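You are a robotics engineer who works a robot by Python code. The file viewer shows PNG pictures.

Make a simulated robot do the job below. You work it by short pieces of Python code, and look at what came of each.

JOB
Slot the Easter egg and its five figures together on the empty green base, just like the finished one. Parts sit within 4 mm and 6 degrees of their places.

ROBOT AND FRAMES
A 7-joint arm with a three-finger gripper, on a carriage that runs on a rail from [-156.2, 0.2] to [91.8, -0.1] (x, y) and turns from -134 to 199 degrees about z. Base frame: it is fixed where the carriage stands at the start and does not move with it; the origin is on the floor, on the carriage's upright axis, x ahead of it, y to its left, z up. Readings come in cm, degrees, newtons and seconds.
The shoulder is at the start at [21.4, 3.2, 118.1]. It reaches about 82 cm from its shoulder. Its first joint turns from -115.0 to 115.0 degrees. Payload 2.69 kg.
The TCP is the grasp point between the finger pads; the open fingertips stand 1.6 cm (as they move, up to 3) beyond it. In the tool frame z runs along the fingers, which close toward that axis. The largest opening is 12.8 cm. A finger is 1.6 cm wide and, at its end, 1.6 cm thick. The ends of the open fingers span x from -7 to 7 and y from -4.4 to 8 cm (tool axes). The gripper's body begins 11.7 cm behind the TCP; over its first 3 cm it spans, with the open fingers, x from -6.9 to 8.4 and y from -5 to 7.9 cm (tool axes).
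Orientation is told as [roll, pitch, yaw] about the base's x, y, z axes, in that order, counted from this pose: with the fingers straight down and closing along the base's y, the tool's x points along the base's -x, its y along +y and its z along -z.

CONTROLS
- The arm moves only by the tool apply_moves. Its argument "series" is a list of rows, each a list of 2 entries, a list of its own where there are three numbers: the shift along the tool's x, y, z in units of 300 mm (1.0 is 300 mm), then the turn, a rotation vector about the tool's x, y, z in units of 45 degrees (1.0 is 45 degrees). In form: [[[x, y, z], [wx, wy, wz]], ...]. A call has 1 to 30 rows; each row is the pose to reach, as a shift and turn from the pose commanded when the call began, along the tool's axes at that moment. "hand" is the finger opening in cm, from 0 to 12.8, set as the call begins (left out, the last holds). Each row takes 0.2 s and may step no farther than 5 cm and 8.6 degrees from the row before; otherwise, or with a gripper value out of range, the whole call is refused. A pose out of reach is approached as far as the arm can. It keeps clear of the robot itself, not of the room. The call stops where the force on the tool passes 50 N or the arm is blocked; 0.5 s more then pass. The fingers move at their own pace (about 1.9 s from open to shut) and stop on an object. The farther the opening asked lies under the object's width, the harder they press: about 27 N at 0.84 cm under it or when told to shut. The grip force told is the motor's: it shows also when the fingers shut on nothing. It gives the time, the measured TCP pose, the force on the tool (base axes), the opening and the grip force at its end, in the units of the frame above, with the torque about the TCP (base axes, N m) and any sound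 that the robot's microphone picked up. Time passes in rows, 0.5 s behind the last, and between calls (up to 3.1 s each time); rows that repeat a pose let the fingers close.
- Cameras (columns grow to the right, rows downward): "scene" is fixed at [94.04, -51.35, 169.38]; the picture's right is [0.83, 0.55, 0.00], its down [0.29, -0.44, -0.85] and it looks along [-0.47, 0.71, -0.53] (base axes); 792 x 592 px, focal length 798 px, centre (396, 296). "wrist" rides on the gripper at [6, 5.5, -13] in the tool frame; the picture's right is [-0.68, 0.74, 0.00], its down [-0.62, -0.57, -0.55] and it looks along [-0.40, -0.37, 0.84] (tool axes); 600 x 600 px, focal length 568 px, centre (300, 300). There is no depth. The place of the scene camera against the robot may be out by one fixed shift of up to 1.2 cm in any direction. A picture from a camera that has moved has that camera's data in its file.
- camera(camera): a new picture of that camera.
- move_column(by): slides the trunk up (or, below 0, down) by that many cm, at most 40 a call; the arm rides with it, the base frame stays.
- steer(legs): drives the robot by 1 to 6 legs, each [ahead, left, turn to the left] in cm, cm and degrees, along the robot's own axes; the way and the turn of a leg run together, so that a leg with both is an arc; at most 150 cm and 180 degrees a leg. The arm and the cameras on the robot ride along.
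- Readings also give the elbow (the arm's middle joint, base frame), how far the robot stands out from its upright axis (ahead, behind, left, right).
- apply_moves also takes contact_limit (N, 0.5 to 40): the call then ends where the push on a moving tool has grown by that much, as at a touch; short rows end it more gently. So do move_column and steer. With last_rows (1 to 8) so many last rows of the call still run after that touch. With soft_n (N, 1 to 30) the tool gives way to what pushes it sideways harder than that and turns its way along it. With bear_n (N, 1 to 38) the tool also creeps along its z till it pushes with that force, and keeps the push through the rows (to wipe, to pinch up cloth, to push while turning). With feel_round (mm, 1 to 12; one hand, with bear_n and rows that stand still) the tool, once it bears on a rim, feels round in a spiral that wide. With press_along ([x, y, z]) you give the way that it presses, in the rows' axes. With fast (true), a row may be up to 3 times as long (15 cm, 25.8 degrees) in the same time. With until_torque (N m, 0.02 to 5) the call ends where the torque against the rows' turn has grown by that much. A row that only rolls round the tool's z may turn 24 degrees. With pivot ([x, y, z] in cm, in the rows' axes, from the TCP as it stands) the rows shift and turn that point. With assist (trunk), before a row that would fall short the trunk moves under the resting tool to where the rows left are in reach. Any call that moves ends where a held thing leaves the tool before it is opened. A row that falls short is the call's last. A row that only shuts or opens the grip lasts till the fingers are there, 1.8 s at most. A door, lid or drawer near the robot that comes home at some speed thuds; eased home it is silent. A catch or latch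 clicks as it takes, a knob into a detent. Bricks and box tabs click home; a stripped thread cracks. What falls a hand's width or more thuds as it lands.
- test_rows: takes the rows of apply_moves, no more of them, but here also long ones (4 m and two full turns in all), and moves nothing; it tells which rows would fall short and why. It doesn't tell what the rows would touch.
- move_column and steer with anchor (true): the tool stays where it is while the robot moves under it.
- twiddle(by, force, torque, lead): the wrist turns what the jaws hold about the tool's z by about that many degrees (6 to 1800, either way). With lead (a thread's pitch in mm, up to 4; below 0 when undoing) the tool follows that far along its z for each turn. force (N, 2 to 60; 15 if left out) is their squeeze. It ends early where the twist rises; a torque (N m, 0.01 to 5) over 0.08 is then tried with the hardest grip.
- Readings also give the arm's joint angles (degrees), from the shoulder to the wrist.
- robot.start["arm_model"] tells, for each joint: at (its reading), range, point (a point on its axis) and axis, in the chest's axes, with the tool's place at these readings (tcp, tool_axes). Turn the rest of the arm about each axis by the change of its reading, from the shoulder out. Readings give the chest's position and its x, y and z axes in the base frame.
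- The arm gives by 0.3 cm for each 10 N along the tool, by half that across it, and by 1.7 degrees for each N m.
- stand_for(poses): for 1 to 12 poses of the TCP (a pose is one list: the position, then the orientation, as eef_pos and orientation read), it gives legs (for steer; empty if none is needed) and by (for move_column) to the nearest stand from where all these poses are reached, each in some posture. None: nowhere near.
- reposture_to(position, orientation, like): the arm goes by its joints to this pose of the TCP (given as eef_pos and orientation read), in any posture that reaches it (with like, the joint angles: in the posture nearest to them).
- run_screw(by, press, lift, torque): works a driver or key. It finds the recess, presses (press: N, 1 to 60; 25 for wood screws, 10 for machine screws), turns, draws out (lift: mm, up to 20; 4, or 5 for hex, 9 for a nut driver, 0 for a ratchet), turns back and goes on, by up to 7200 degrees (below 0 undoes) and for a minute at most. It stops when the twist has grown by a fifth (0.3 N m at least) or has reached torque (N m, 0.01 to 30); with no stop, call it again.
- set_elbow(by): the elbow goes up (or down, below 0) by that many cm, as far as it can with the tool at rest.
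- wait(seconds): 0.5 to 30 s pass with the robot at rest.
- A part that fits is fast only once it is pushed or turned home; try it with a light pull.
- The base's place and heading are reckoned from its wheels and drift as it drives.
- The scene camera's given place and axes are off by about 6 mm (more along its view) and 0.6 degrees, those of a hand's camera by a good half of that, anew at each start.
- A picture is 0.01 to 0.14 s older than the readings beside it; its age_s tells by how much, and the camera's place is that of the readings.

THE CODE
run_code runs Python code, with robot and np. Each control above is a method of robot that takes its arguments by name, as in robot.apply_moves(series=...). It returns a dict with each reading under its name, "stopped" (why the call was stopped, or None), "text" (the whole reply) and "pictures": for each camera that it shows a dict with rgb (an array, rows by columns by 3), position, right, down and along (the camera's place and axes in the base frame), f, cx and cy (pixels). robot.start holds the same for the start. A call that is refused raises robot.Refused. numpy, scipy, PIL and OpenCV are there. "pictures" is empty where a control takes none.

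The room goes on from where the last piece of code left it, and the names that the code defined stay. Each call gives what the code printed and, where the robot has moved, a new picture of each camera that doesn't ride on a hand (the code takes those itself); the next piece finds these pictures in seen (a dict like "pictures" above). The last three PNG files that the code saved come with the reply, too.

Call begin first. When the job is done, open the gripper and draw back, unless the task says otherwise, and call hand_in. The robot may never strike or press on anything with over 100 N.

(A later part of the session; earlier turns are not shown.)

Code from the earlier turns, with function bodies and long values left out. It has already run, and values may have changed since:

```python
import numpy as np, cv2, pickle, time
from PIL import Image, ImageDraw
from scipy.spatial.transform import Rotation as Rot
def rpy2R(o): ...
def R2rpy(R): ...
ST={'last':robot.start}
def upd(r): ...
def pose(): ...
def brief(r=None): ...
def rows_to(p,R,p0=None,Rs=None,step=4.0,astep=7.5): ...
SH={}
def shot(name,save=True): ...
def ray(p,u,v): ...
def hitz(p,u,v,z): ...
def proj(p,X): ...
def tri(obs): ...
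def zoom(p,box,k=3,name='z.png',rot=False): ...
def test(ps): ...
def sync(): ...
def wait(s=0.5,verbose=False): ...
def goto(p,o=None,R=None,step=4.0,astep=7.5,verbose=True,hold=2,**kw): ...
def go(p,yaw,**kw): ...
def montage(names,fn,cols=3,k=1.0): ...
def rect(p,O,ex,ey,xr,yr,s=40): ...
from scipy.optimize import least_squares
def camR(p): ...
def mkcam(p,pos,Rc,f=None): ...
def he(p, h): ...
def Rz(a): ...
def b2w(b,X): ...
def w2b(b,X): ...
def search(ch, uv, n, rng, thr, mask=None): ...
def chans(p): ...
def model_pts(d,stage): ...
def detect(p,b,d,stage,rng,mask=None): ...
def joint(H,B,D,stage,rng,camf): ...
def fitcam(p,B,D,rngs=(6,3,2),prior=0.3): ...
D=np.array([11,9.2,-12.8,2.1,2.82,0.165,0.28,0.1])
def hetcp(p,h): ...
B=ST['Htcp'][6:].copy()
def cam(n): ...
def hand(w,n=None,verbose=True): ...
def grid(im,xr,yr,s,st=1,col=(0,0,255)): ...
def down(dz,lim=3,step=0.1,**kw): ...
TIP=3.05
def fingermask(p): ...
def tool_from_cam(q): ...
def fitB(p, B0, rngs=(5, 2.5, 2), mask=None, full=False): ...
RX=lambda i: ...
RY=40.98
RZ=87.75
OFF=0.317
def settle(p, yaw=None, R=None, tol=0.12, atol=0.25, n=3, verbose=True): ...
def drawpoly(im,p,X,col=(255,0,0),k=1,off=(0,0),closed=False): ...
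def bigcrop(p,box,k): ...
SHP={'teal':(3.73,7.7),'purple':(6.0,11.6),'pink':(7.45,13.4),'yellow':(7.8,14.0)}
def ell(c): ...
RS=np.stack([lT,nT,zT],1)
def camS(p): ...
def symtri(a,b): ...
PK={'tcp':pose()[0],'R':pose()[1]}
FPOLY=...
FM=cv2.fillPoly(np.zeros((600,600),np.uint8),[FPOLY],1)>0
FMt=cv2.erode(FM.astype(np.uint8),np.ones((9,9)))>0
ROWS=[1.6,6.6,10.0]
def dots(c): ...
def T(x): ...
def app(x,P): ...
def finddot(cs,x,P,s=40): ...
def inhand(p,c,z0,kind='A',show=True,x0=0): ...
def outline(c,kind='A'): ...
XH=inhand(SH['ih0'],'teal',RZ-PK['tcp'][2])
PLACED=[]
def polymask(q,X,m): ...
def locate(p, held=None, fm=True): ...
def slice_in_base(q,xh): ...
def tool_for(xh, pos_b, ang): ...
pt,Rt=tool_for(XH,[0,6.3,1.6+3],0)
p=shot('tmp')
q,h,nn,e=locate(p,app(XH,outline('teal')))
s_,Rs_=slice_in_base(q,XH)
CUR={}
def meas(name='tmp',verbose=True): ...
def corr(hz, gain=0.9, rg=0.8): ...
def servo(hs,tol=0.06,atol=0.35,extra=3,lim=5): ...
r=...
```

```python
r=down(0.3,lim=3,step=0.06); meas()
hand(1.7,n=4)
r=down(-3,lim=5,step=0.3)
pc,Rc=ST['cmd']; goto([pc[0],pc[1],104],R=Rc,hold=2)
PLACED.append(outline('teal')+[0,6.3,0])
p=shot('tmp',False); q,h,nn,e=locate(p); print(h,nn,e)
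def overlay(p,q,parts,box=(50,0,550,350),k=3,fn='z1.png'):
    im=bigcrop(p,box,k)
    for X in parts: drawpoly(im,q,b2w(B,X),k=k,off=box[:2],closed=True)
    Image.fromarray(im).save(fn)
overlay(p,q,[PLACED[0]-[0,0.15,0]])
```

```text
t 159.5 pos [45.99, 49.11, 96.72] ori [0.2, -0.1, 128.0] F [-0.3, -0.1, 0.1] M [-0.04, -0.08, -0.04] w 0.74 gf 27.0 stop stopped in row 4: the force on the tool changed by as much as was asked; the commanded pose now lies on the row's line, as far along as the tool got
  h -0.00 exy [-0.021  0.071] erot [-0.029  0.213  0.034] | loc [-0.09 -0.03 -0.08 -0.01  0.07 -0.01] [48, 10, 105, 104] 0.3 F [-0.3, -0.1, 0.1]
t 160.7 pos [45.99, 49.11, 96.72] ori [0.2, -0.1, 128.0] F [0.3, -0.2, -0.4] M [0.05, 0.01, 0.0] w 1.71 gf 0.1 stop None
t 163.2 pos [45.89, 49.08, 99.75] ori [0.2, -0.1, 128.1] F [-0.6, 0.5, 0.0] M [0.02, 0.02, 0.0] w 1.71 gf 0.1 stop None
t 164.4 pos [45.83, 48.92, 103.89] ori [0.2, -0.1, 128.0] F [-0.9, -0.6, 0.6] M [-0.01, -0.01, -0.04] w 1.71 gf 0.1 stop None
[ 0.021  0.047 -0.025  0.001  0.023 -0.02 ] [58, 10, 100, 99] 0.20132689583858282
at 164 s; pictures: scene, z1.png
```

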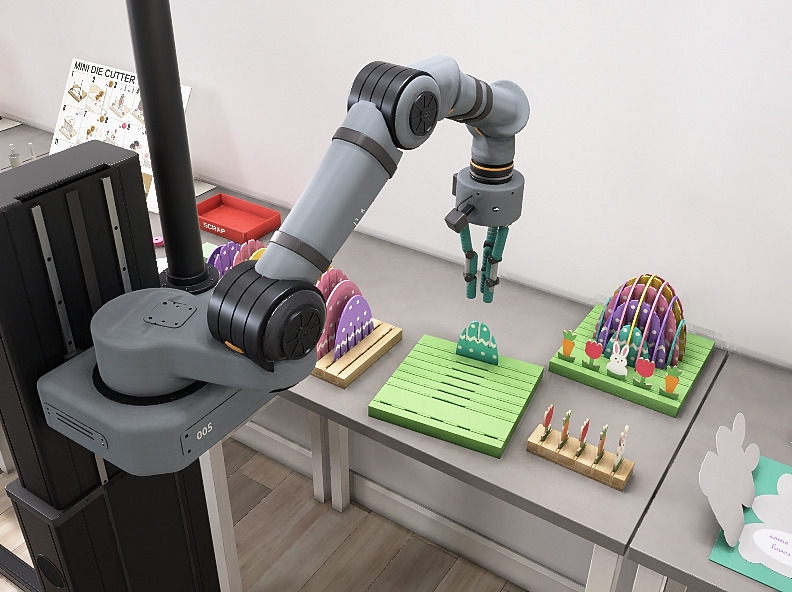

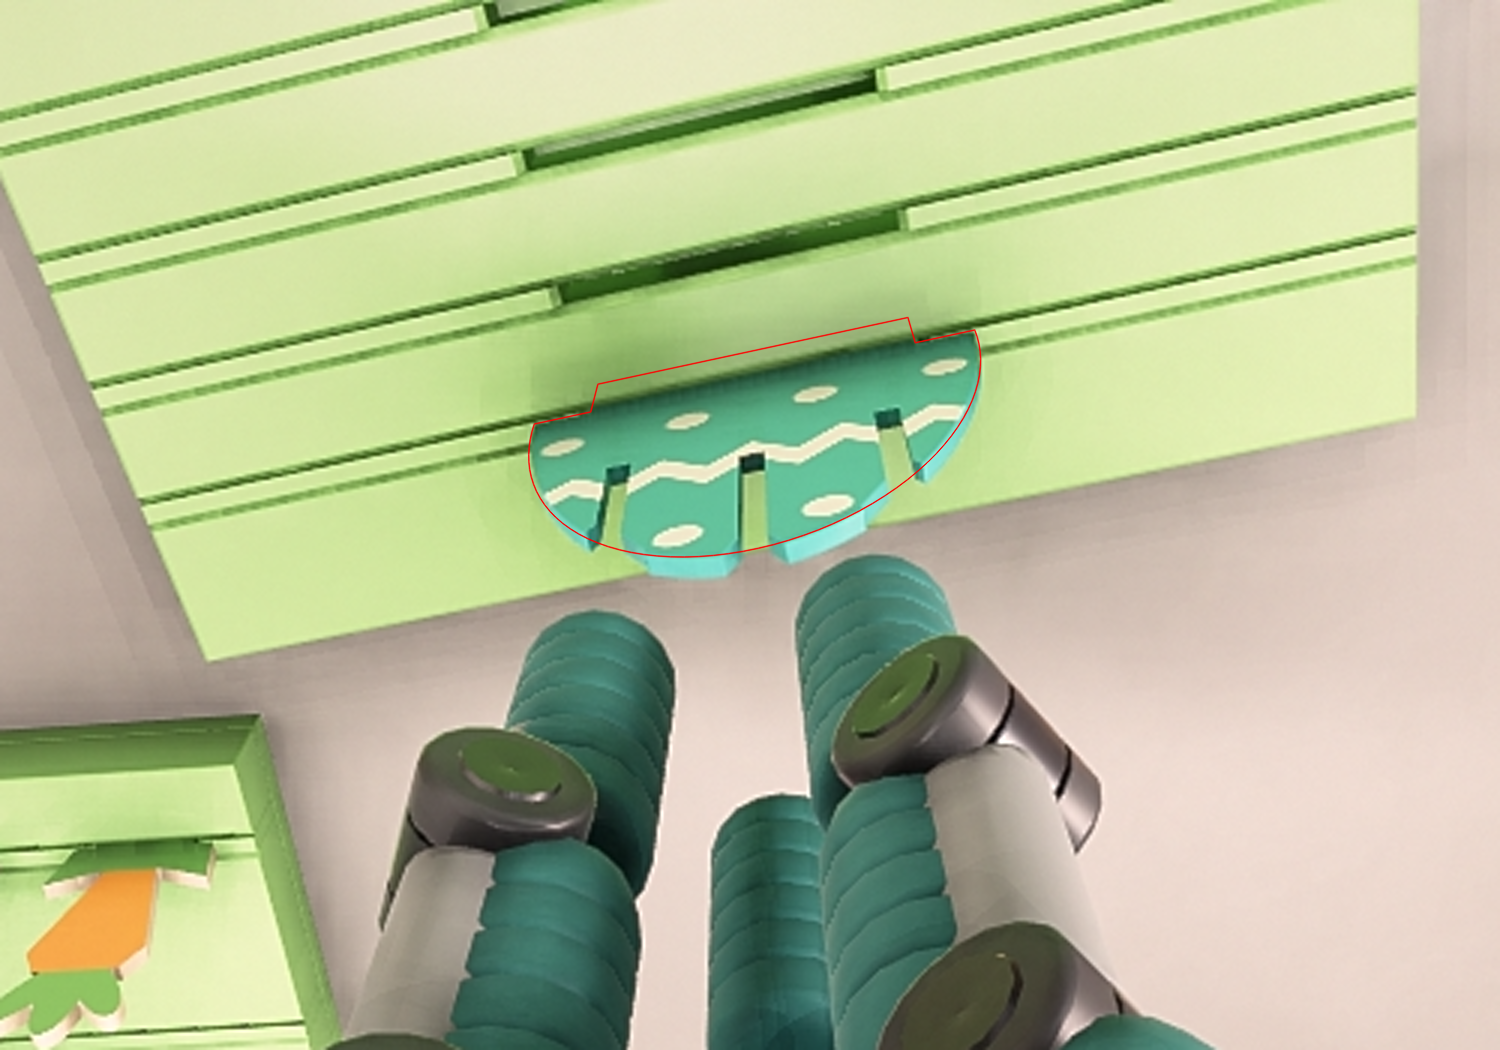

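```python
def top(c,kind): return RZ+SHP[c][1]-(1.6 if kind=='B' else 0)
def hover(i,c,kind,psi,depth=2.0,zh=None,w=1.65,dy=0.0,dx=0.0):
    sg=1 if np.cos(np.radians(psi-30))>0 else -1
    zg=top(c,kind)-depth+TIP
    zh=zh or max(top(c,kind)+0.8+TIP,0)
    tp=np.array([RX(i)-sg*OFF+dx,RY+dy,zh])
    pc,Rc=ST['cmd']
    if pc[2]<107.5: goto([pc[0],pc[1],108],R=Rc,verbose=False)
    y0=R2rpy(Rc)[2]; y0=y0+360 if y0<-110 else y0
    kw={'hand':w} if abs(ST['last']['grip_width']-w)>0.35 else {}
    go([(pc[0]+tp[0])/2,(pc[1]+tp[1])/2,108.5],(y0+psi)/2,verbose=False,hold=0,**kw)
    go([tp[0],tp[1],108],psi,verbose=False,hold=1)
    go(tp,psi,step=1.5,hold=3,verbose=False); settle(tp,psi)
    PK.update(i=i,c=c,kind=kind,zg=zg,tp=tp,psi=psi)
    p=shot('hv',False); q=cam(p); im=bigcrop(p,(50,0,550,350),2)
    for s in(-1,1): drawpoly(im,q,ell(c)[:,[1,0,2]]+[RX(i)+s*0.15,RY,RZ-(1.6 if kind=='B' else 0)],k=2,off=(50,0))
    Image.fromarray(im).save('hv.png')
def grab():
    pm,_=pose(); r=down(pm[2]-PK['zg'],lim=4,step=0.25)
    if r['stopped']: return False
    e=PK['tp'][:2]-pose()[0][:2]
    if abs(e).max()>0.15:
        pc,Rc=ST['cmd']; goto(pc+np.r_[e*0.7,0],R=Rc,hold=2)
    r=hand(0,n=5); PK['tcp'],PK['R']=pose()
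    if not 0.5<r['grip_width']<1.1: return False
    r=down(-2.5,lim=8,step=0.25)
    if r['stopped']: return False
    pc,Rc=ST['cmd']; zc=103.3+PK['tcp'][2]-86.15; PK['zc']=zc
    r=goto([pc[0],pc[1],zc],R=Rc,step=2.0,hold=3)
    p=shot('ih',False); z0=RZ-PK['tcp'][2]-(1.6 if PK['kind']=='B' else 0)-0.05
    PK['xh']=inhand(p,PK['c'],z0,PK['kind']); return True
hover(12,'purple','A',30)
```

```text
t 173.6 pos [-2.71, 40.93, 103.12] ori [-0.3, -0.1, 30.2] F [0.0, 0.4, 0.2] M [0.02, -0.02, -0.02] w 1.71 gf 0.0 stop None
at 174 s; pictures: scene, hv.png
```

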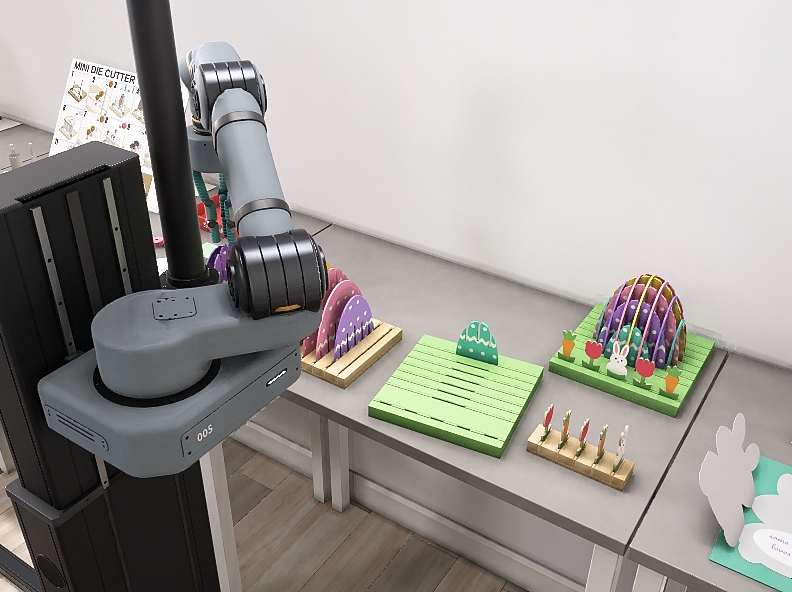

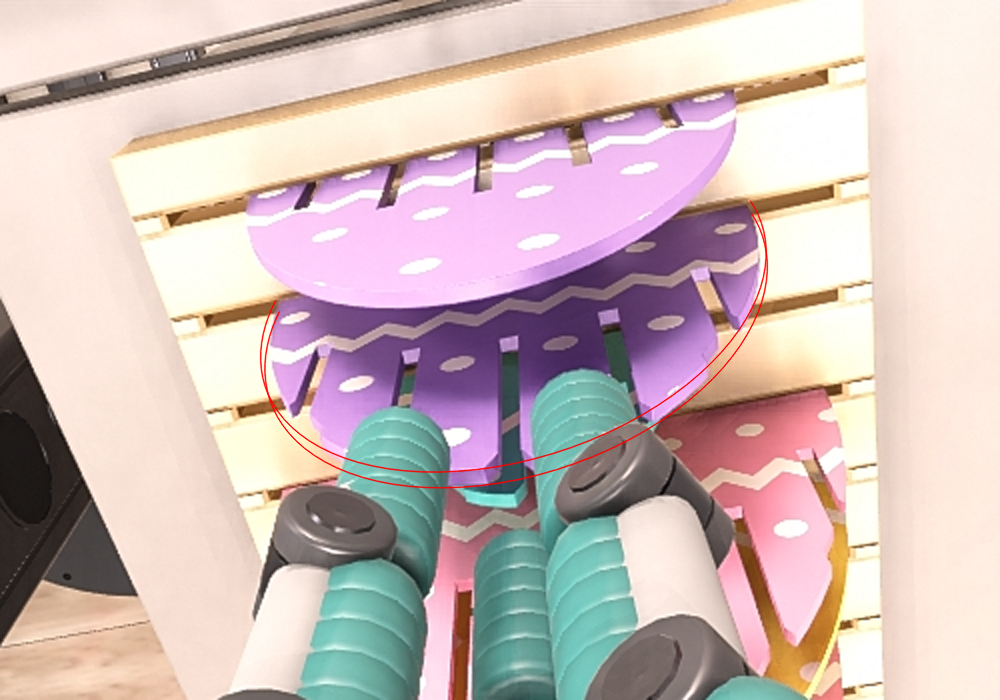

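```python
print(grab())
```

```text
t 176.2 pos [-2.85, 40.87, 100.36] ori [-0.3, -0.1, 30.2] F [0.4, 0.1, 0.2] M [-0.01, 0.01, -0.04] w 1.71 gf 0.2 stop None
t 177.8 pos [-2.83, 40.86, 100.35] ori [-0.4, -0.1, 30.3] F [1.9, -0.5, -0.3] M [0.0, -0.08, -0.03] w 0.75 gf 26.9 stop None
t 180.1 pos [-2.86, 40.86, 102.9] ori [-0.2, 0.0, 30.3] F [0.7, -0.6, 0.0] M [-0.03, 0.03, 0.04] w 0.75 gf 27.6 stop None
t 182.4 pos [-2.76, 40.99, 117.42] ori [-0.3, -0.1, 30.3] F [-0.2, -0.4, -1.4] M [0.0, 0.0, 0.01] w 0.75 gf 27.2 stop None
inhand purple dots 8 x [ -0.209   0.226 -12.573  -0.629  -0.068  -0.031] rms px 0.05
True
at 182 s; pictures: scene, ih.png
```

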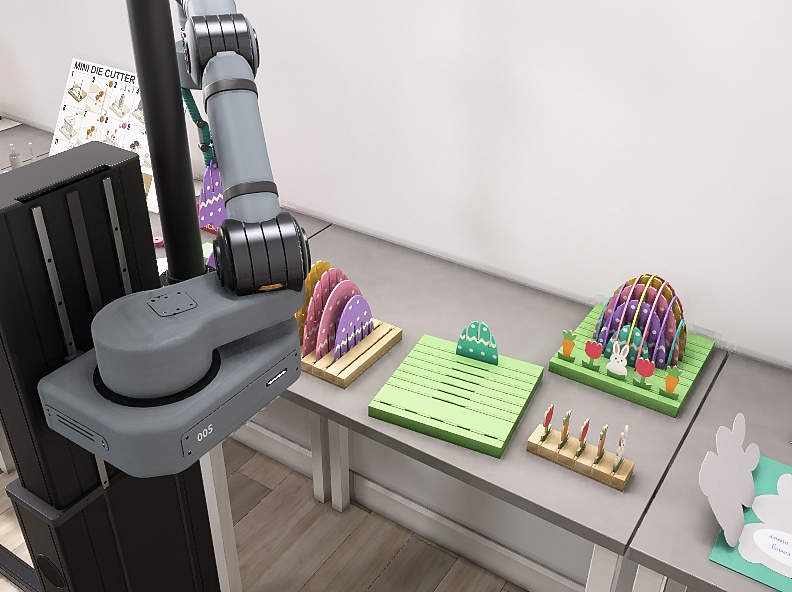

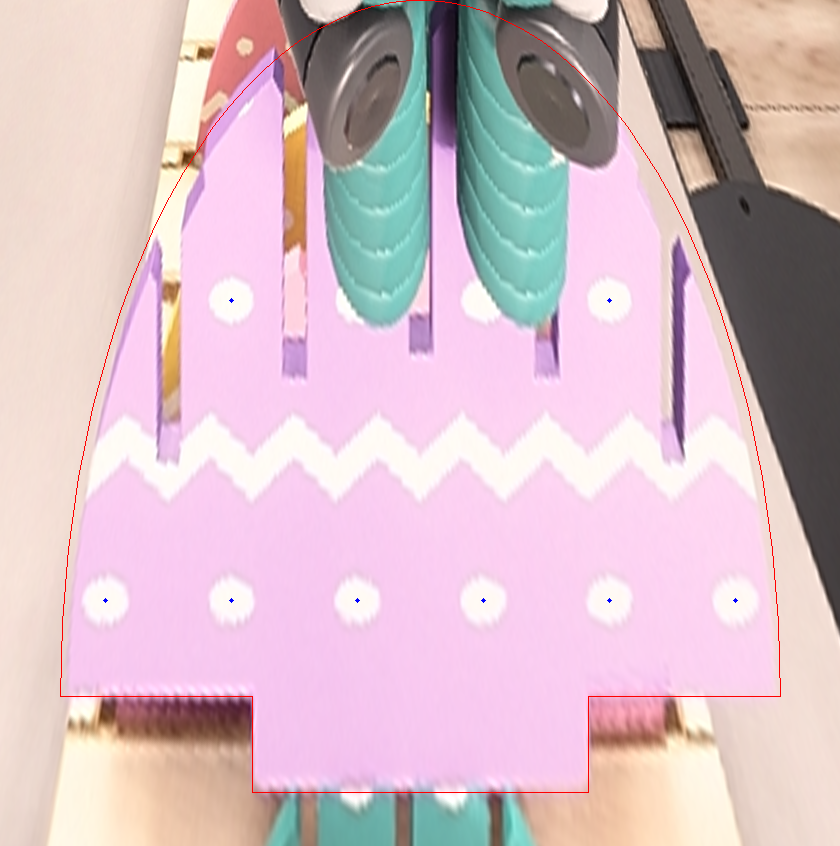

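```python
SHP['purple']=(5.9,11.6)
def yawof(R):
    y=R2rpy(R)[2]; return y+360 if y<-110 else y
def carry(xy,ang,hz,zc=None):
    xh=PK['xh']; pt,Rt=tool_for(xh,[xy[0],xy[1],hz],ang)
    pc,Rc=ST['cmd']; zc=zc or max(PK['zc'],pt[2]); ym=(yawof(Rc)+yawof(Rt))/2
    r=go([(pc[0]+pt[0])/2,(pc[1]+pt[1])/2,zc],ym,step=2.5,astep=6,hold=0,verbose=False)
    if r['stopped']: print(r['text']); return False
    r=goto([pt[0],pt[1],zc],R=Rt,step=2.5,astep=6,hold=2,verbose=False)
    if r['stopped'] or 'out of reach' in r['text']: print(r['text']); return False
    if zc>pt[2]+0.05:
        r=goto(pt,R=Rt,step=0.8,hold=2,contact_limit=5)
        if r['stopped']: return False
    p=shot('ih',False); PK['xh']=inhand(p,PK['c'],xh[2],PK['kind'],x0=xh[0])
    CUR.update(xh=PK['xh'],out=outline(PK['c'],PK['kind']),ang=ang,xy=np.array(xy,float),ref=-1.6 if PK['kind']=='A' else 0)
    return True
def insertA():
    r=down(0.9,lim=5,step=0.15); meas()
    if r['stopped']: return False
    r=down(CUR['s'][2]+0.3,lim=4,step=0.1); meas()
    return CUR['s'][2]<0.2
def release(w=1.7,zup=108):
    hand(w,n=4)
    r=down(-3,lim=5,step=0.3)
    if r['stopped']: return False
    pc,Rc=ST['cmd']; goto([pc[0],pc[1],max(zup,pc[2])],R=Rc,hold=2); return True
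def check(fn='z1.png'):
    p=shot('chk',False); q,h,nn,e=locate(p); print(h,nn,e)
    cb=w2b(B,q['position']); parts=[]
    for X in PLACED:
        ax=1 if np.ptp(X[:,1])<0.01 else 0; d=np.zeros(3); d[ax]=0.15*np.sign(cb[ax]-X[0,ax]); Y=X+d; Y[:,2]=np.maximum(Y[:,2],0); parts.append(Y)
    overlay(p,q,parts,box=(0,0,600,450),k=2,fn=fn)
if carry([0,4.2],0,5.0): servo([3.4,2.5,1.9])
zoom(SH['tmp'],(100,40,500,300),3,'z1.png')
```

```text
t 193.2 pos [46.31, 46.95, 105.21] ori [-0.3, -0.9, 128.0] F [0.7, -0.8, -1.1] M [0.02, -0.03, -0.01] w 0.72 gf 26.6 stop None
inhand purple dots 8 x [ -0.206   0.233 -12.569  -0.566  -0.081  -0.081] rms px 0.04
  h 4.83 exy [-0.081  0.098] erot [ 0.373  0.121 -0.041] | loc [ 0.02 -0.06  0.03  0.01  0.01 -0.08] [46, 10, 109, 109] 0.23 F [0.7, -0.8, -1.1]
  h 3.43 exy [-0.03   0.012] erot [-0.04  -0.291 -0.063] | loc [-0.14  0.07  0.01  0.01  0.07 -0.  ] [49, 10, 114, 112] 0.25 F [-0.3, 0.0, -0.6]
  h 2.39 exy [-0.002 -0.078] erot [-0.277  0.453 -0.025] | loc [-0.04 -0.05  0.06  0.    0.02 -0.07] [50, 10, 114, 110] 0.25 F [0.2, 0.4, 0.0]
  h 1.96 exy [0.027 0.001] erot [-0.133 -0.111 -0.037] | loc [-0.1  -0.04 -0.01  0.01  0.08 -0.08] [51, 10, 111, 109] 0.28 F [0.5, -0.1, -0.5]
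at 197 s; pictures: scene, ih.png, z1.png
```

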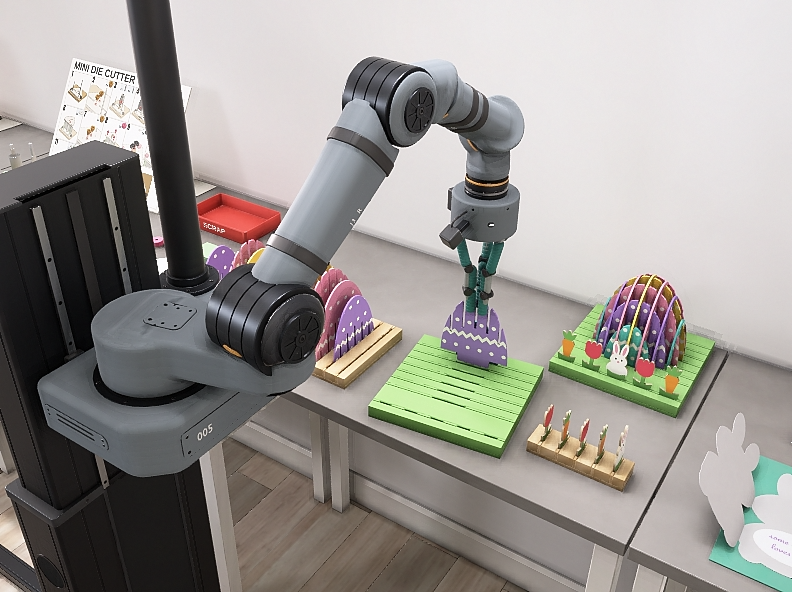

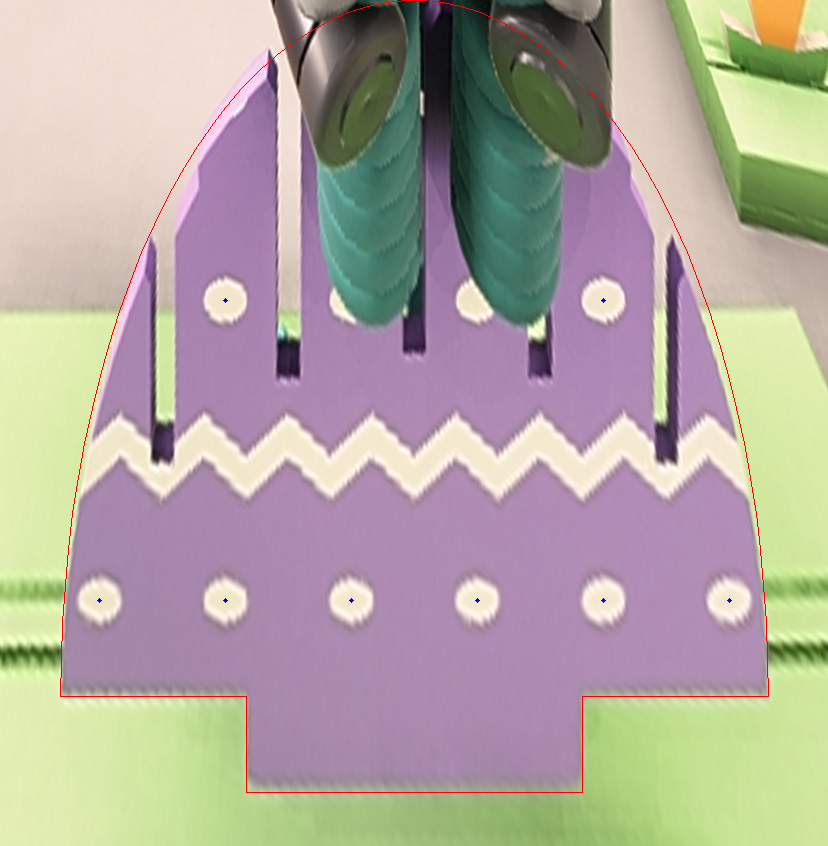

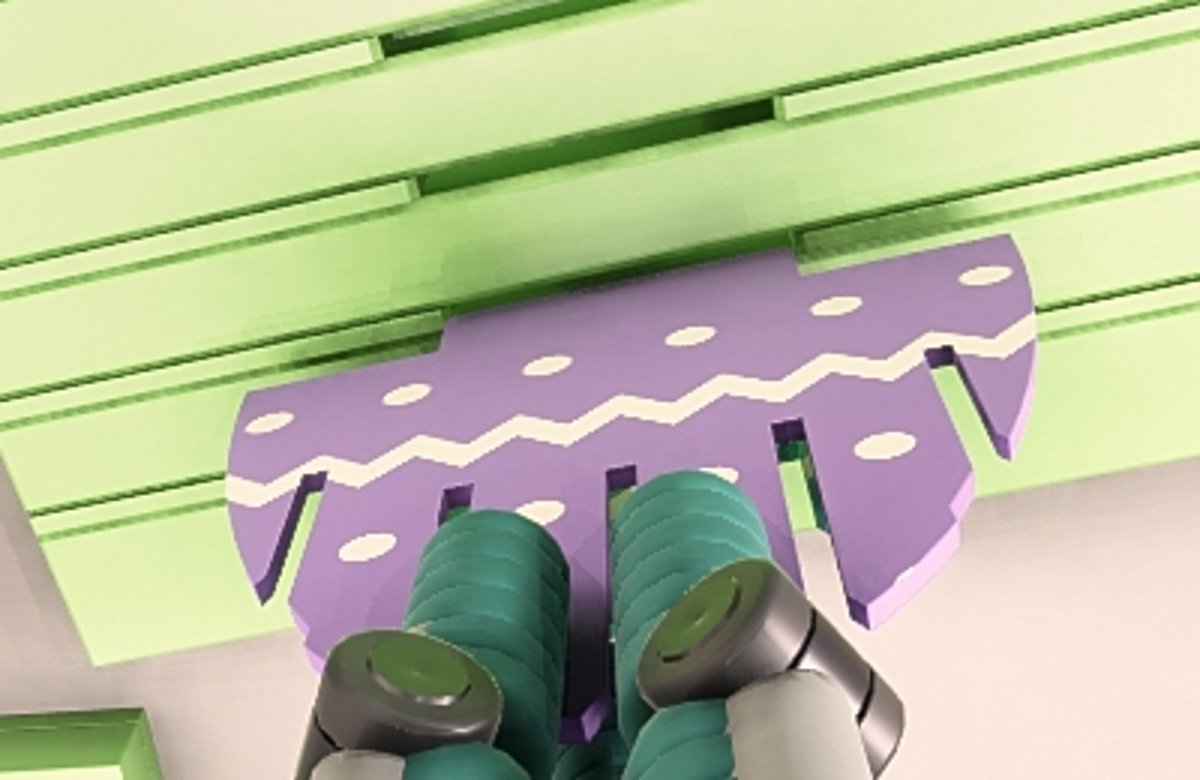

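```python
if insertA() and release():
    PLACED.append(outline('purple')+[0,4.2,0]); check()
    hover(10,'pink','A',30,depth=1.8)
```

```text
t 198.3 pos [46.38, 47.03, 101.52] ori [-0.2, -0.3, 128.0] F [0.0, 0.0, 0.1] M [0.01, 0.05, 0.04] w 0.72 gf 26.3 stop None
  h 1.11 exy [0.025 0.02 ] erot [-0.183 -0.044 -0.019] | loc [-0.   -0.07  0.01  0.01  0.06 -0.06] [52, 10, 108, 110] 0.28 F [0.0, 0.0, 0.1]
t 201.8 pos [46.48, 46.95, 100.46] ori [-0.3, -0.3, 128.0] F [0.1, 0.0, 1.0] M [-0.03, -0.02, 0.03] w 0.72 gf 27.1 stop stopped in row 15: the force on the tool changed by as much as was asked; the commanded pose now lies on the row's line, as far along as the tool got
  h -0.02 exy [0.001 0.012] erot [-0.127 -0.1   -0.011] | loc [-0.14 -0.01 -0.07  0.02  0.09 -0.05] [54, 10, 107, 109] 0.26 F [0.1, 0.0, 1.0]
t 202.9 pos [46.49, 46.95, 100.46] ori [-0.3, -0.3, 128.0] F [0.3, 0.8, 0.7] M [0.02, 0.01, -0.03] w 1.7 gf 0.1 stop None
t 205.3 pos [46.29, 46.99, 103.4] ori [-0.3, -0.3, 128.0] F [-0.3, 0.7, 0.2] M [-0.02, -0.01, -0.02] w 1.7 gf 0.1 stop None
t 206.3 pos [46.32, 46.84, 107.76] ori [-0.3, -0.5, 128.1] F [-0.3, 0.3, 0.7] M [0.03, 0.01, -0.02] w 1.7 gf 0.0 stop None
[-0.106  0.     0.113  0.009  0.014 -0.105] [59, 8, 94, 94] 0.17775331681574424
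t 212.5 pos [2.48, 40.91, 104.99] ori [-0.1, 0.1, 29.8] F [0.4, -0.1, -0.4] M [0.02, -0.02, -0.02] w 1.7 gf 0.0 stop None
at 213 s; pictures: scene, z1.png, hv.png
```

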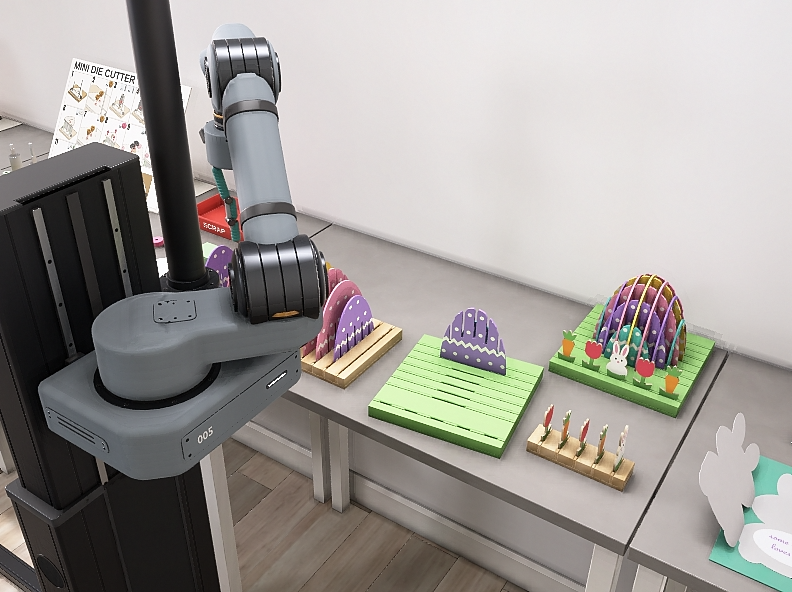

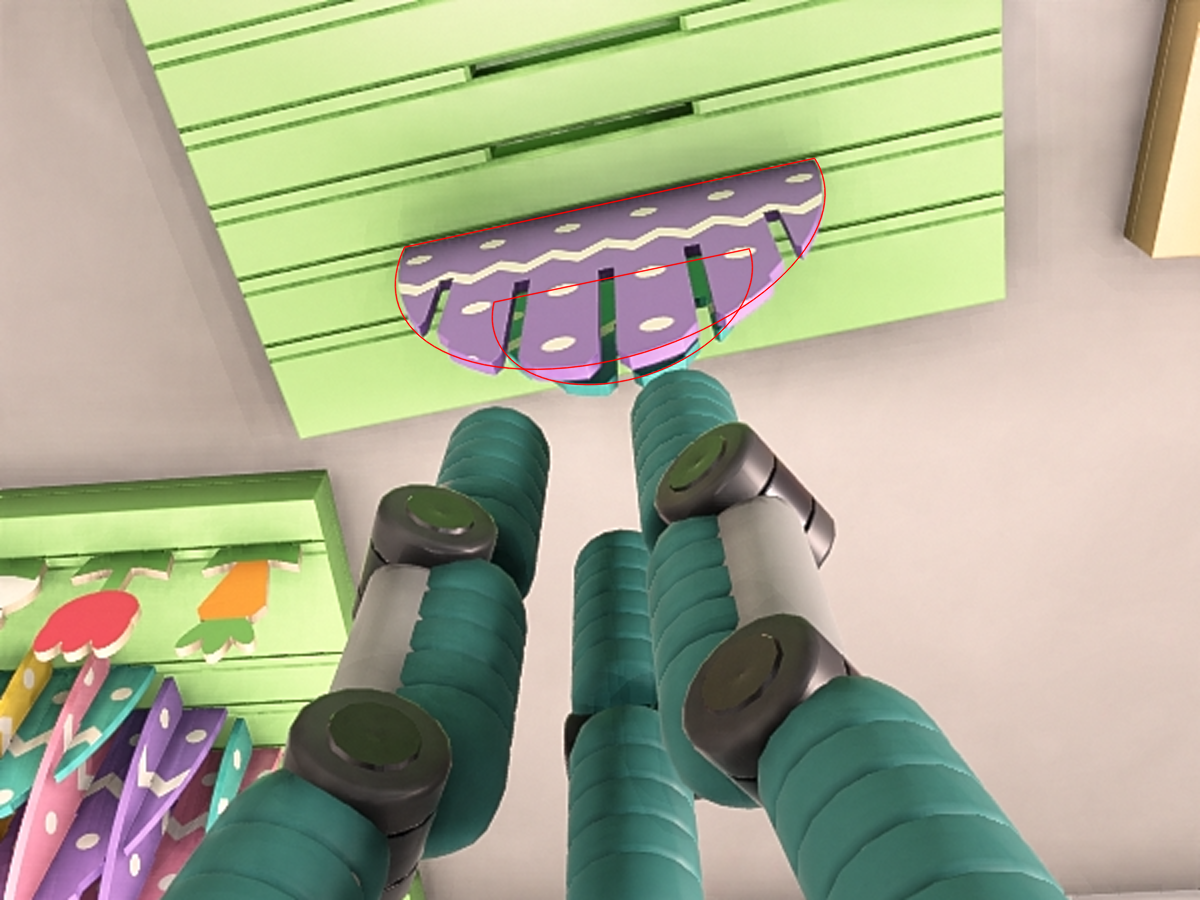

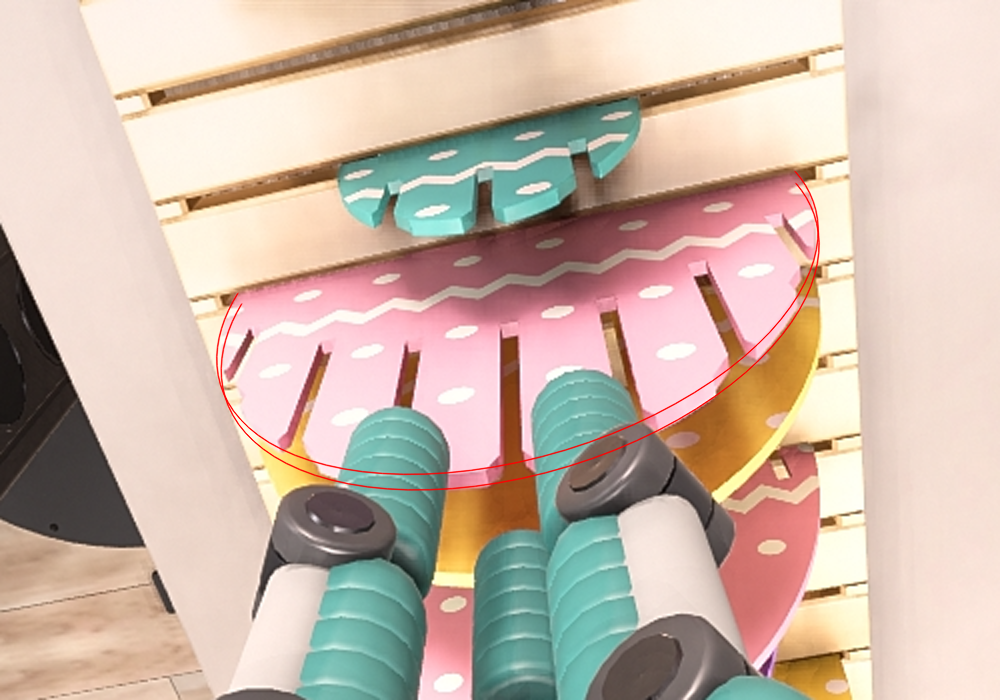

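```python
PK['zg']+=0.15
if grab() and carry([0,2.1],0,5.0): servo([3.4,2.5,1.9])
zoom(SH['tmp'],(100,40,500,300),3,'z1.png')
```

```text
t 214.8 pos [2.52, 40.99, 102.78] ori [-0.1, 0.1, 29.9] F [0.2, 0.0, -0.5] M [0.02, -0.02, 0.02] w 1.7 gf 0.0 stop None
t 216.4 pos [2.52, 40.99, 102.77] ori [-0.1, 0.0, 29.9] F [-0.7, -1.2, 0.1] M [0.03, 0.0, 0.01] w 0.71 gf 27.0 stop None
t 218.7 pos [2.56, 40.89, 104.98] ori [-0.1, 0.1, 29.9] F [0.2, 0.5, -1.3] M [0.0, 0.05, 0.03] w 0.71 gf 26.9 stop None
t 221.0 pos [2.35, 40.72, 119.87] ori [-0.1, 0.1, 29.9] F [-0.4, -0.2, 0.6] M [0.0, -0.01, 0.0] w 0.71 gf 26.8 stop None
inhand pink dots 14 x [  0.003   0.206 -14.902  -0.624  -0.163  -0.082] rms px 0.05
t 231.4 pos [46.47, 44.82, 107.64] ori [-0.4, -0.6, 128.1] F [0.0, -0.1, -0.6] M [0.01, 0.01, -0.04] w 0.71 gf 27.2 stop None
inhand pink dots 14 x [  0.003   0.212 -14.904  -0.597  -0.159  -0.131] rms px 0.03
  h 4.91 exy [-0.111  0.096] erot [ 0.138 -0.172  0.046] | loc [-0.15 -0.01  0.02  0.01  0.03 -0.04] [40, 10, 97, 99] 0.24 F [0.0, -0.1, -0.6]
  h 3.44 exy [ 0.003 -0.042] erot [ 0.066 -0.172  0.021] | loc [-0.08  0.06 -0.    0.02  0.09 -0.07] [44, 8, 107, 106] 0.26 F [0.5, -0.3, -0.7]
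  h 2.57 exy [-0.065 -0.041] erot [-0.032  0.324  0.029] | loc [-0.12 -0.13 -0.07  0.    0.05 -0.06] [53, 8, 99, 99] 0.2 F [-0.8, -0.4, -0.3]
  h 1.79 exy [0.061 0.044] erot [ 0.167 -0.026  0.052] | loc [-0.06 -0.04  0.03  0.    0.04 -0.14] [55, 8, 99, 99] 0.21 F [0.1, 0.5, -0.3]
  h 1.89 exy [-0.03  -0.004] erot [ 0.169 -0.037  0.057] | loc [-0.02 -0.09 -0.04  0.    0.03 -0.13] [55, 8, 101, 100] 0.24 F [1.1, 0.4, -0.1]
at 236 s; pictures: scene, ih.png, z1.png
```

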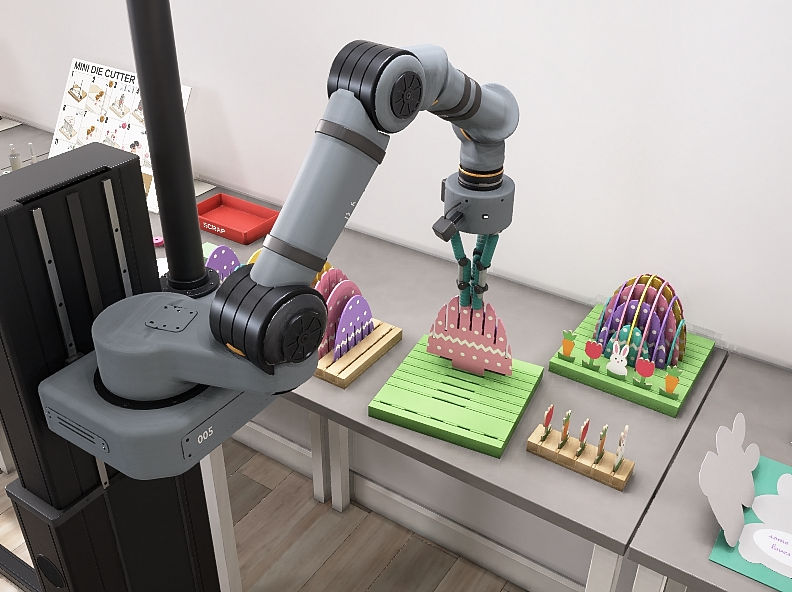

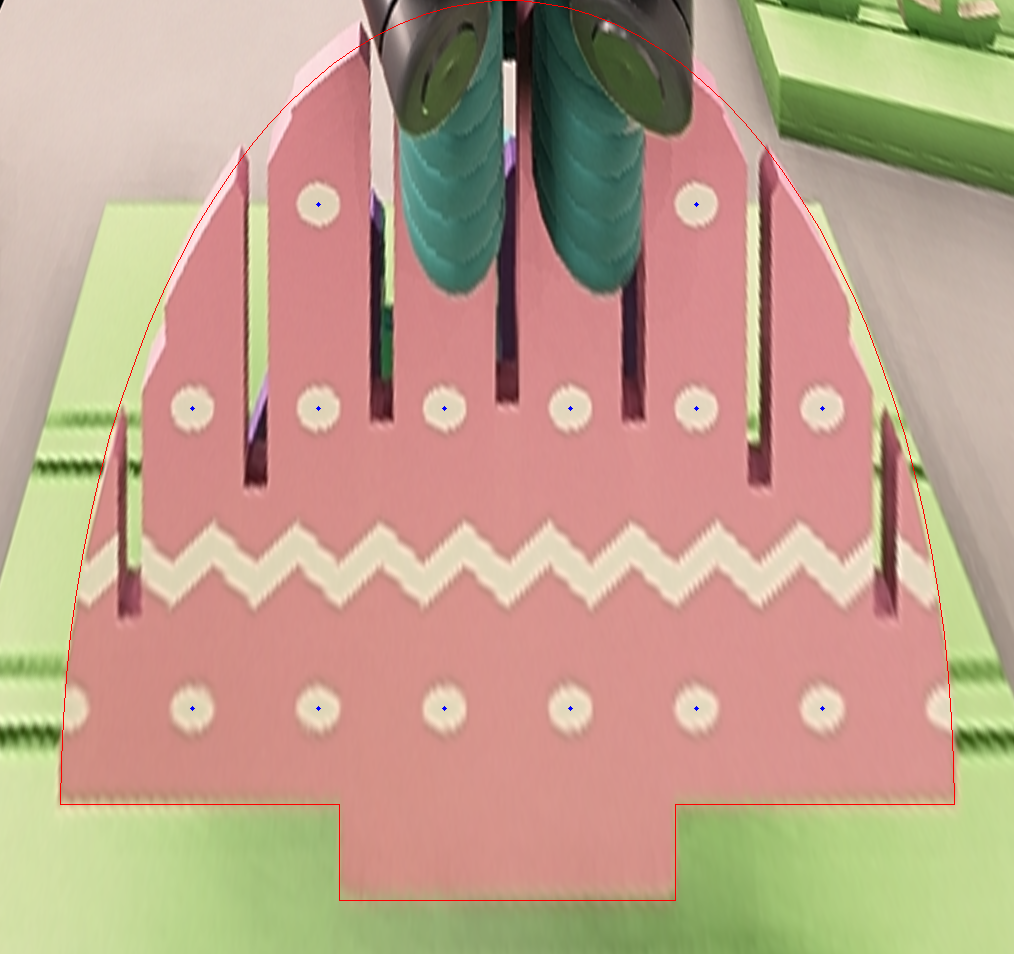

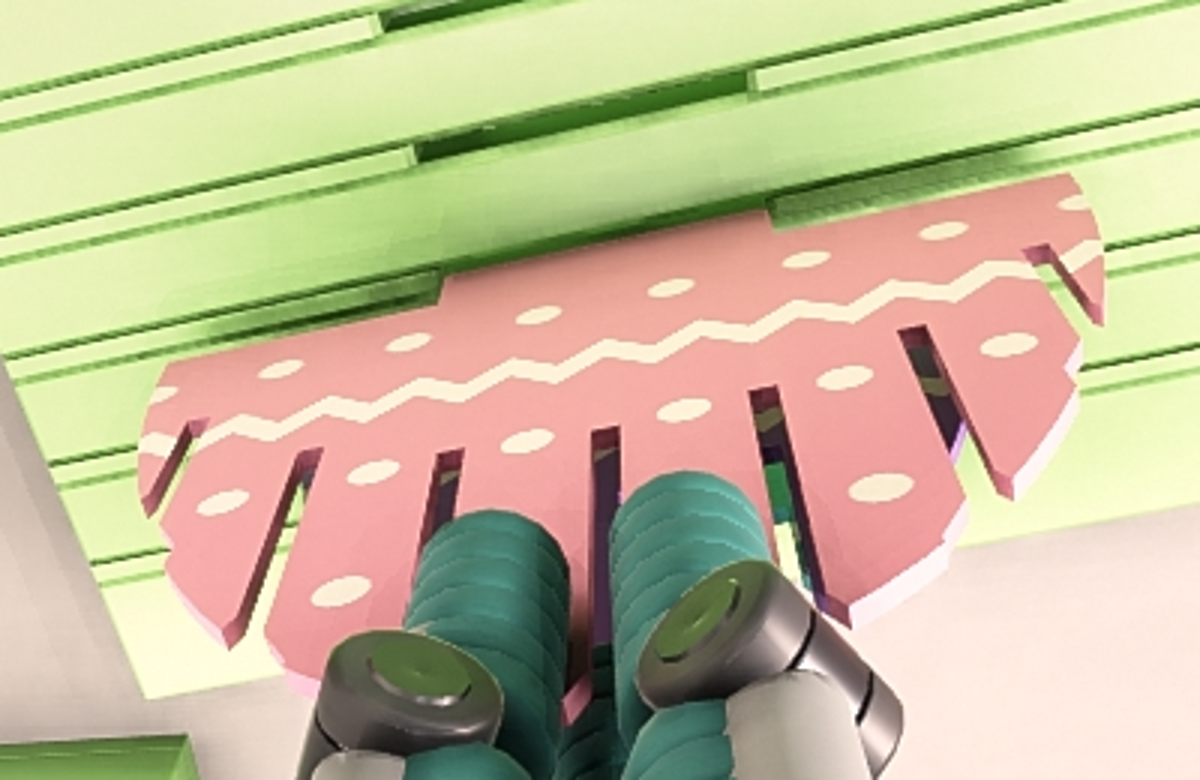

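```python
if insertA() and release():
    PLACED.append(outline('pink')+[0,2.1,0]); check()
    hover(11,'teal','A',30,depth=2.0)
```

```text
t 237.3 pos [46.54, 44.75, 103.84] ori [-0.3, -0.7, 128.2] F [-0.8, 0.0, 0.4] M [0.0, 0.04, 0.02] w 0.71 gf 26.7 stop None
  h 1.02 exy [ 0.02 -0.01] erot [ 0.161 -0.034  0.048] | loc [-0.04 -0.03 -0.07 -0.    0.03 -0.14] [57, 8, 94, 102] 0.24 F [-0.8, 0.0, 0.4]
t 240.8 pos [46.5, 44.8, 102.77] ori [-0.4, -0.6, 128.1] F [0.5, 0.4, 1.1] M [0.0, -0.05, -0.01] w 0.71 gf 27.7 stop stopped in row 14: the force on the tool changed by as much as was asked; the commanded pose now lies on the row's line, as far along as the tool got
  h -0.04 exy [0.015 0.025] erot [ 0.145 -0.099  0.062] | loc [-0.04 -0.04 -0.06  0.01  0.11 -0.02] [61, 8, 98, 98] 0.27 F [0.5, 0.4, 1.1]
t 242.1 pos [46.6, 44.86, 102.75] ori [-0.4, -0.5, 128.1] F [-0.6, 0.4, -0.7] M [0.0, -0.01, -0.01] w 1.73 gf 0.1 stop None
t 244.4 pos [46.39, 44.69, 105.7] ori [-0.4, -0.6, 128.1] F [0.1, 1.5, -0.8] M [0.01, -0.01, -0.03] w 1.73 gf 0.1 stop None
t 245.2 pos [46.6, 44.75, 107.91] ori [-0.4, -0.6, 128.1] F [0.6, 0.2, -0.3] M [-0.02, -0.01, -0.06] w 1.73 gf 0.1 stop None
[-0.094  0.003 -0.111  0.003  0.037 -0.046] [60, 8, 94, 94] 0.21813982035417964
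t 253.0 pos [-0.23, 40.97, 99.23] ori [-0.1, 0.0, 30.2] F [0.0, -0.2, 0.1] M [0.02, -0.02, 0.01] w 1.73 gf 0.1 stop None
at 253 s; pictures: scene, z1.png, hv.png
```

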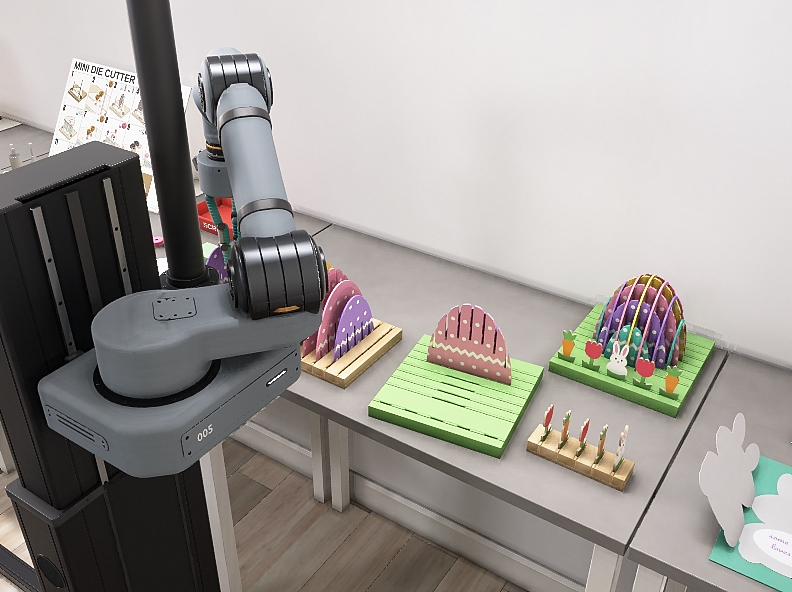

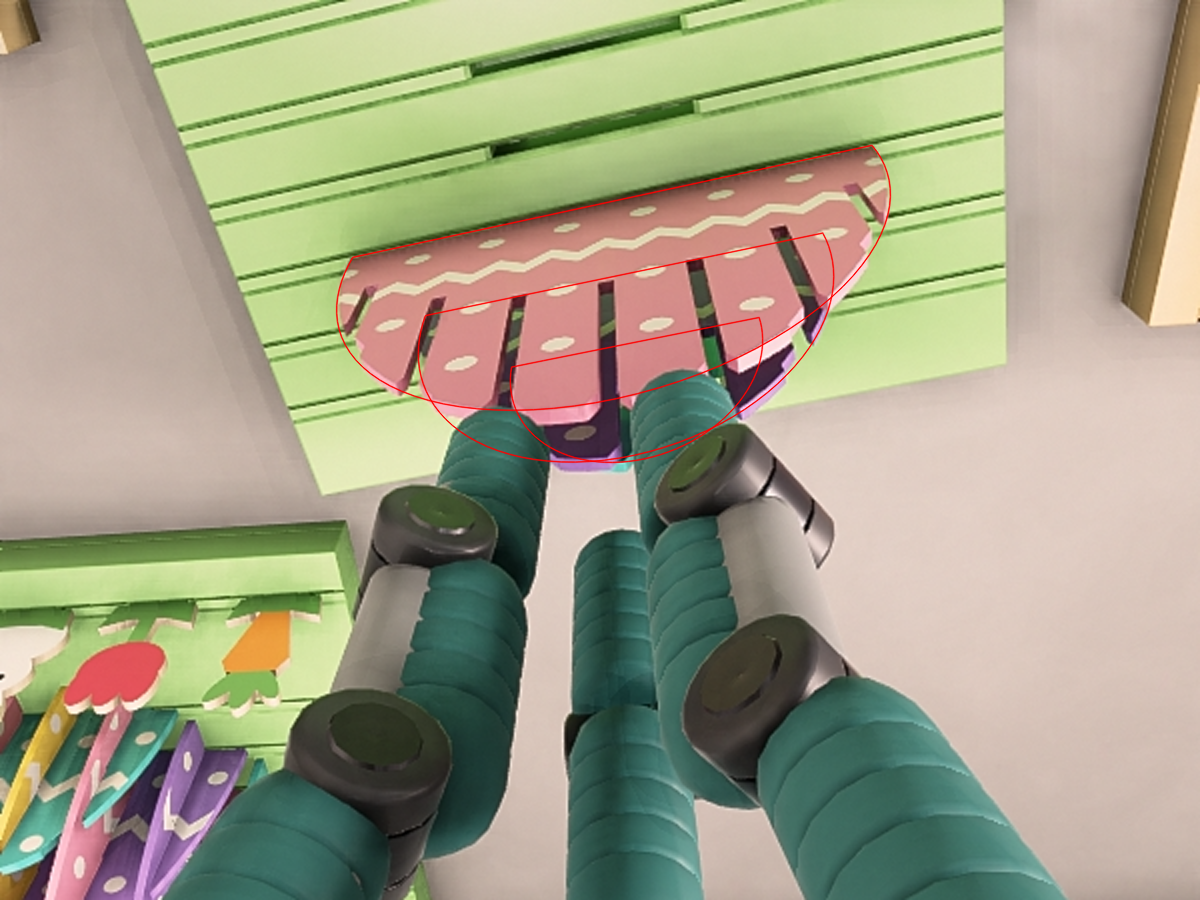

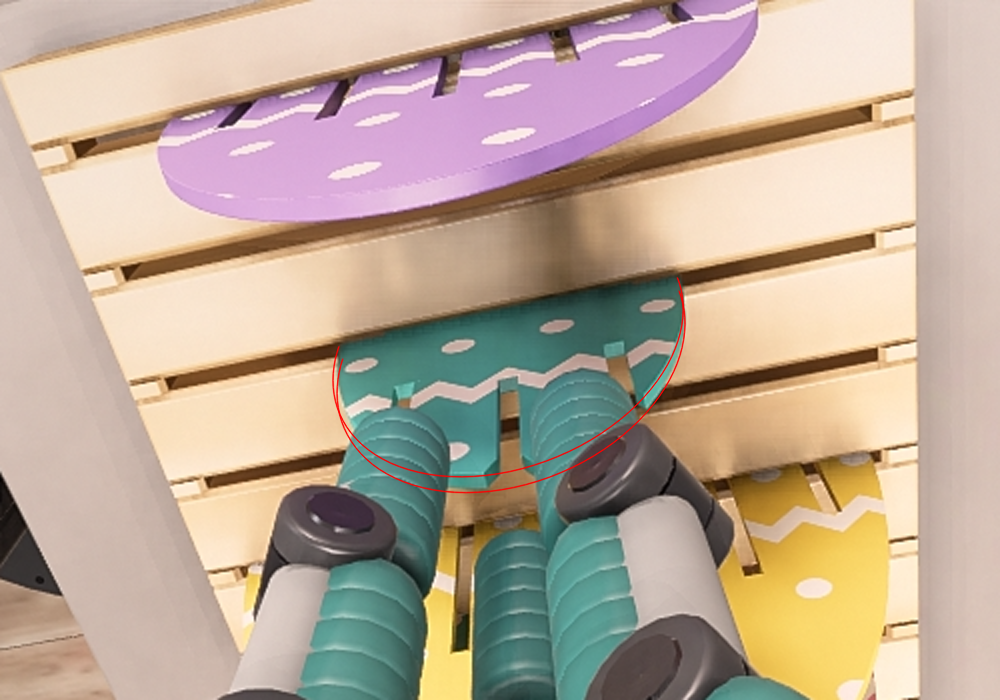

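```python
if grab() and carry([0,-6.3],180,5.0): servo([3.4,2.5,1.9])
zoom(SH['tmp'],(0,0,600,400),2,'z1.png')
```

```text
t 255.5 pos [-0.13, 40.91, 96.55] ori [-0.1, 0.0, 30.2] F [-0.1, -0.6, -0.3] M [0.0, -0.02, 0.02] w 1.73 gf 0.1 stop None
t 257.3 pos [-0.13, 40.91, 96.55] ori [-0.1, 0.0, 30.2] F [0.1, 0.5, 0.3] M [-0.02, -0.03, 0.01] w 0.72 gf 26.7 stop None
t 259.7 pos [-0.3, 40.92, 99.0] ori [-0.1, 0.0, 30.2] F [0.8, 0.2, 0.7] M [0.02, -0.01, 0.01] w 0.72 gf 27.4 stop None
t 261.9 pos [-0.08, 40.93, 113.77] ori [-0.1, -0.1, 30.2] F [-0.5, -0.2, -0.6] M [0.01, -0.02, -0.01] w 0.72 gf 27.1 stop None
inhand teal dots 4 x [-0.07   0.291 -8.837 -0.059 -0.035 -0.066] rms px 0.02
t 272.5 pos [47.41, 37.09, 101.68] ori [-0.1, -0.2, -52.0] F [-0.2, 0.5, -0.3] M [-0.02, -0.02, 0.01] w 0.72 gf 27.0 stop None
inhand teal dots 4 x [-0.068  0.292 -8.823 -0.051 -0.119 -0.113] rms px 0.04
  h 4.94 exy [-0.071 -0.11 ] erot [-0.201  0.073 -0.045] | loc [-0.01 -0.07 -0.07 -0.02 -0.04 -0.05] [63, 14, 105, 103] 0.21 F [-0.2, 0.5, -0.3]
  h 3.43 exy [ 0.082 -0.033] erot [ 0.171  0.29  -0.018] | loc [-0.    0.05 -0.05 -0.02 -0.16  0.07] [62, 14, 108, 107] 0.22 F [-0.4, 0.2, -0.3]
  h 2.50 exy [-0.107 -0.03 ] erot [-0.36   0.007 -0.015] | loc [ 0.05  0.04  0.11 -0.03 -0.14 -0.02] [60, 10, 107, 107] 0.22 F [-1.1, -0.1, -0.4]
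  h 1.87 exy [0.024 0.077] erot [ 0.13  -0.185 -0.025] | loc [-0.06 -0.03  0.1  -0.   -0.13 -0.13] [60, 10, 108, 106] 0.24 F [-0.2, 0.5, -1.0]
  h 1.89 exy [-0.01  0.05] erot [0.058 0.233 0.007] | loc [-0.06 -0.06  0.11 -0.04 -0.17 -0.  ] [60, 10, 108, 106] 0.23 F [-0.3, -0.3, 0.4]
at 277 s; pictures: scene, ih.png, z1.png
```

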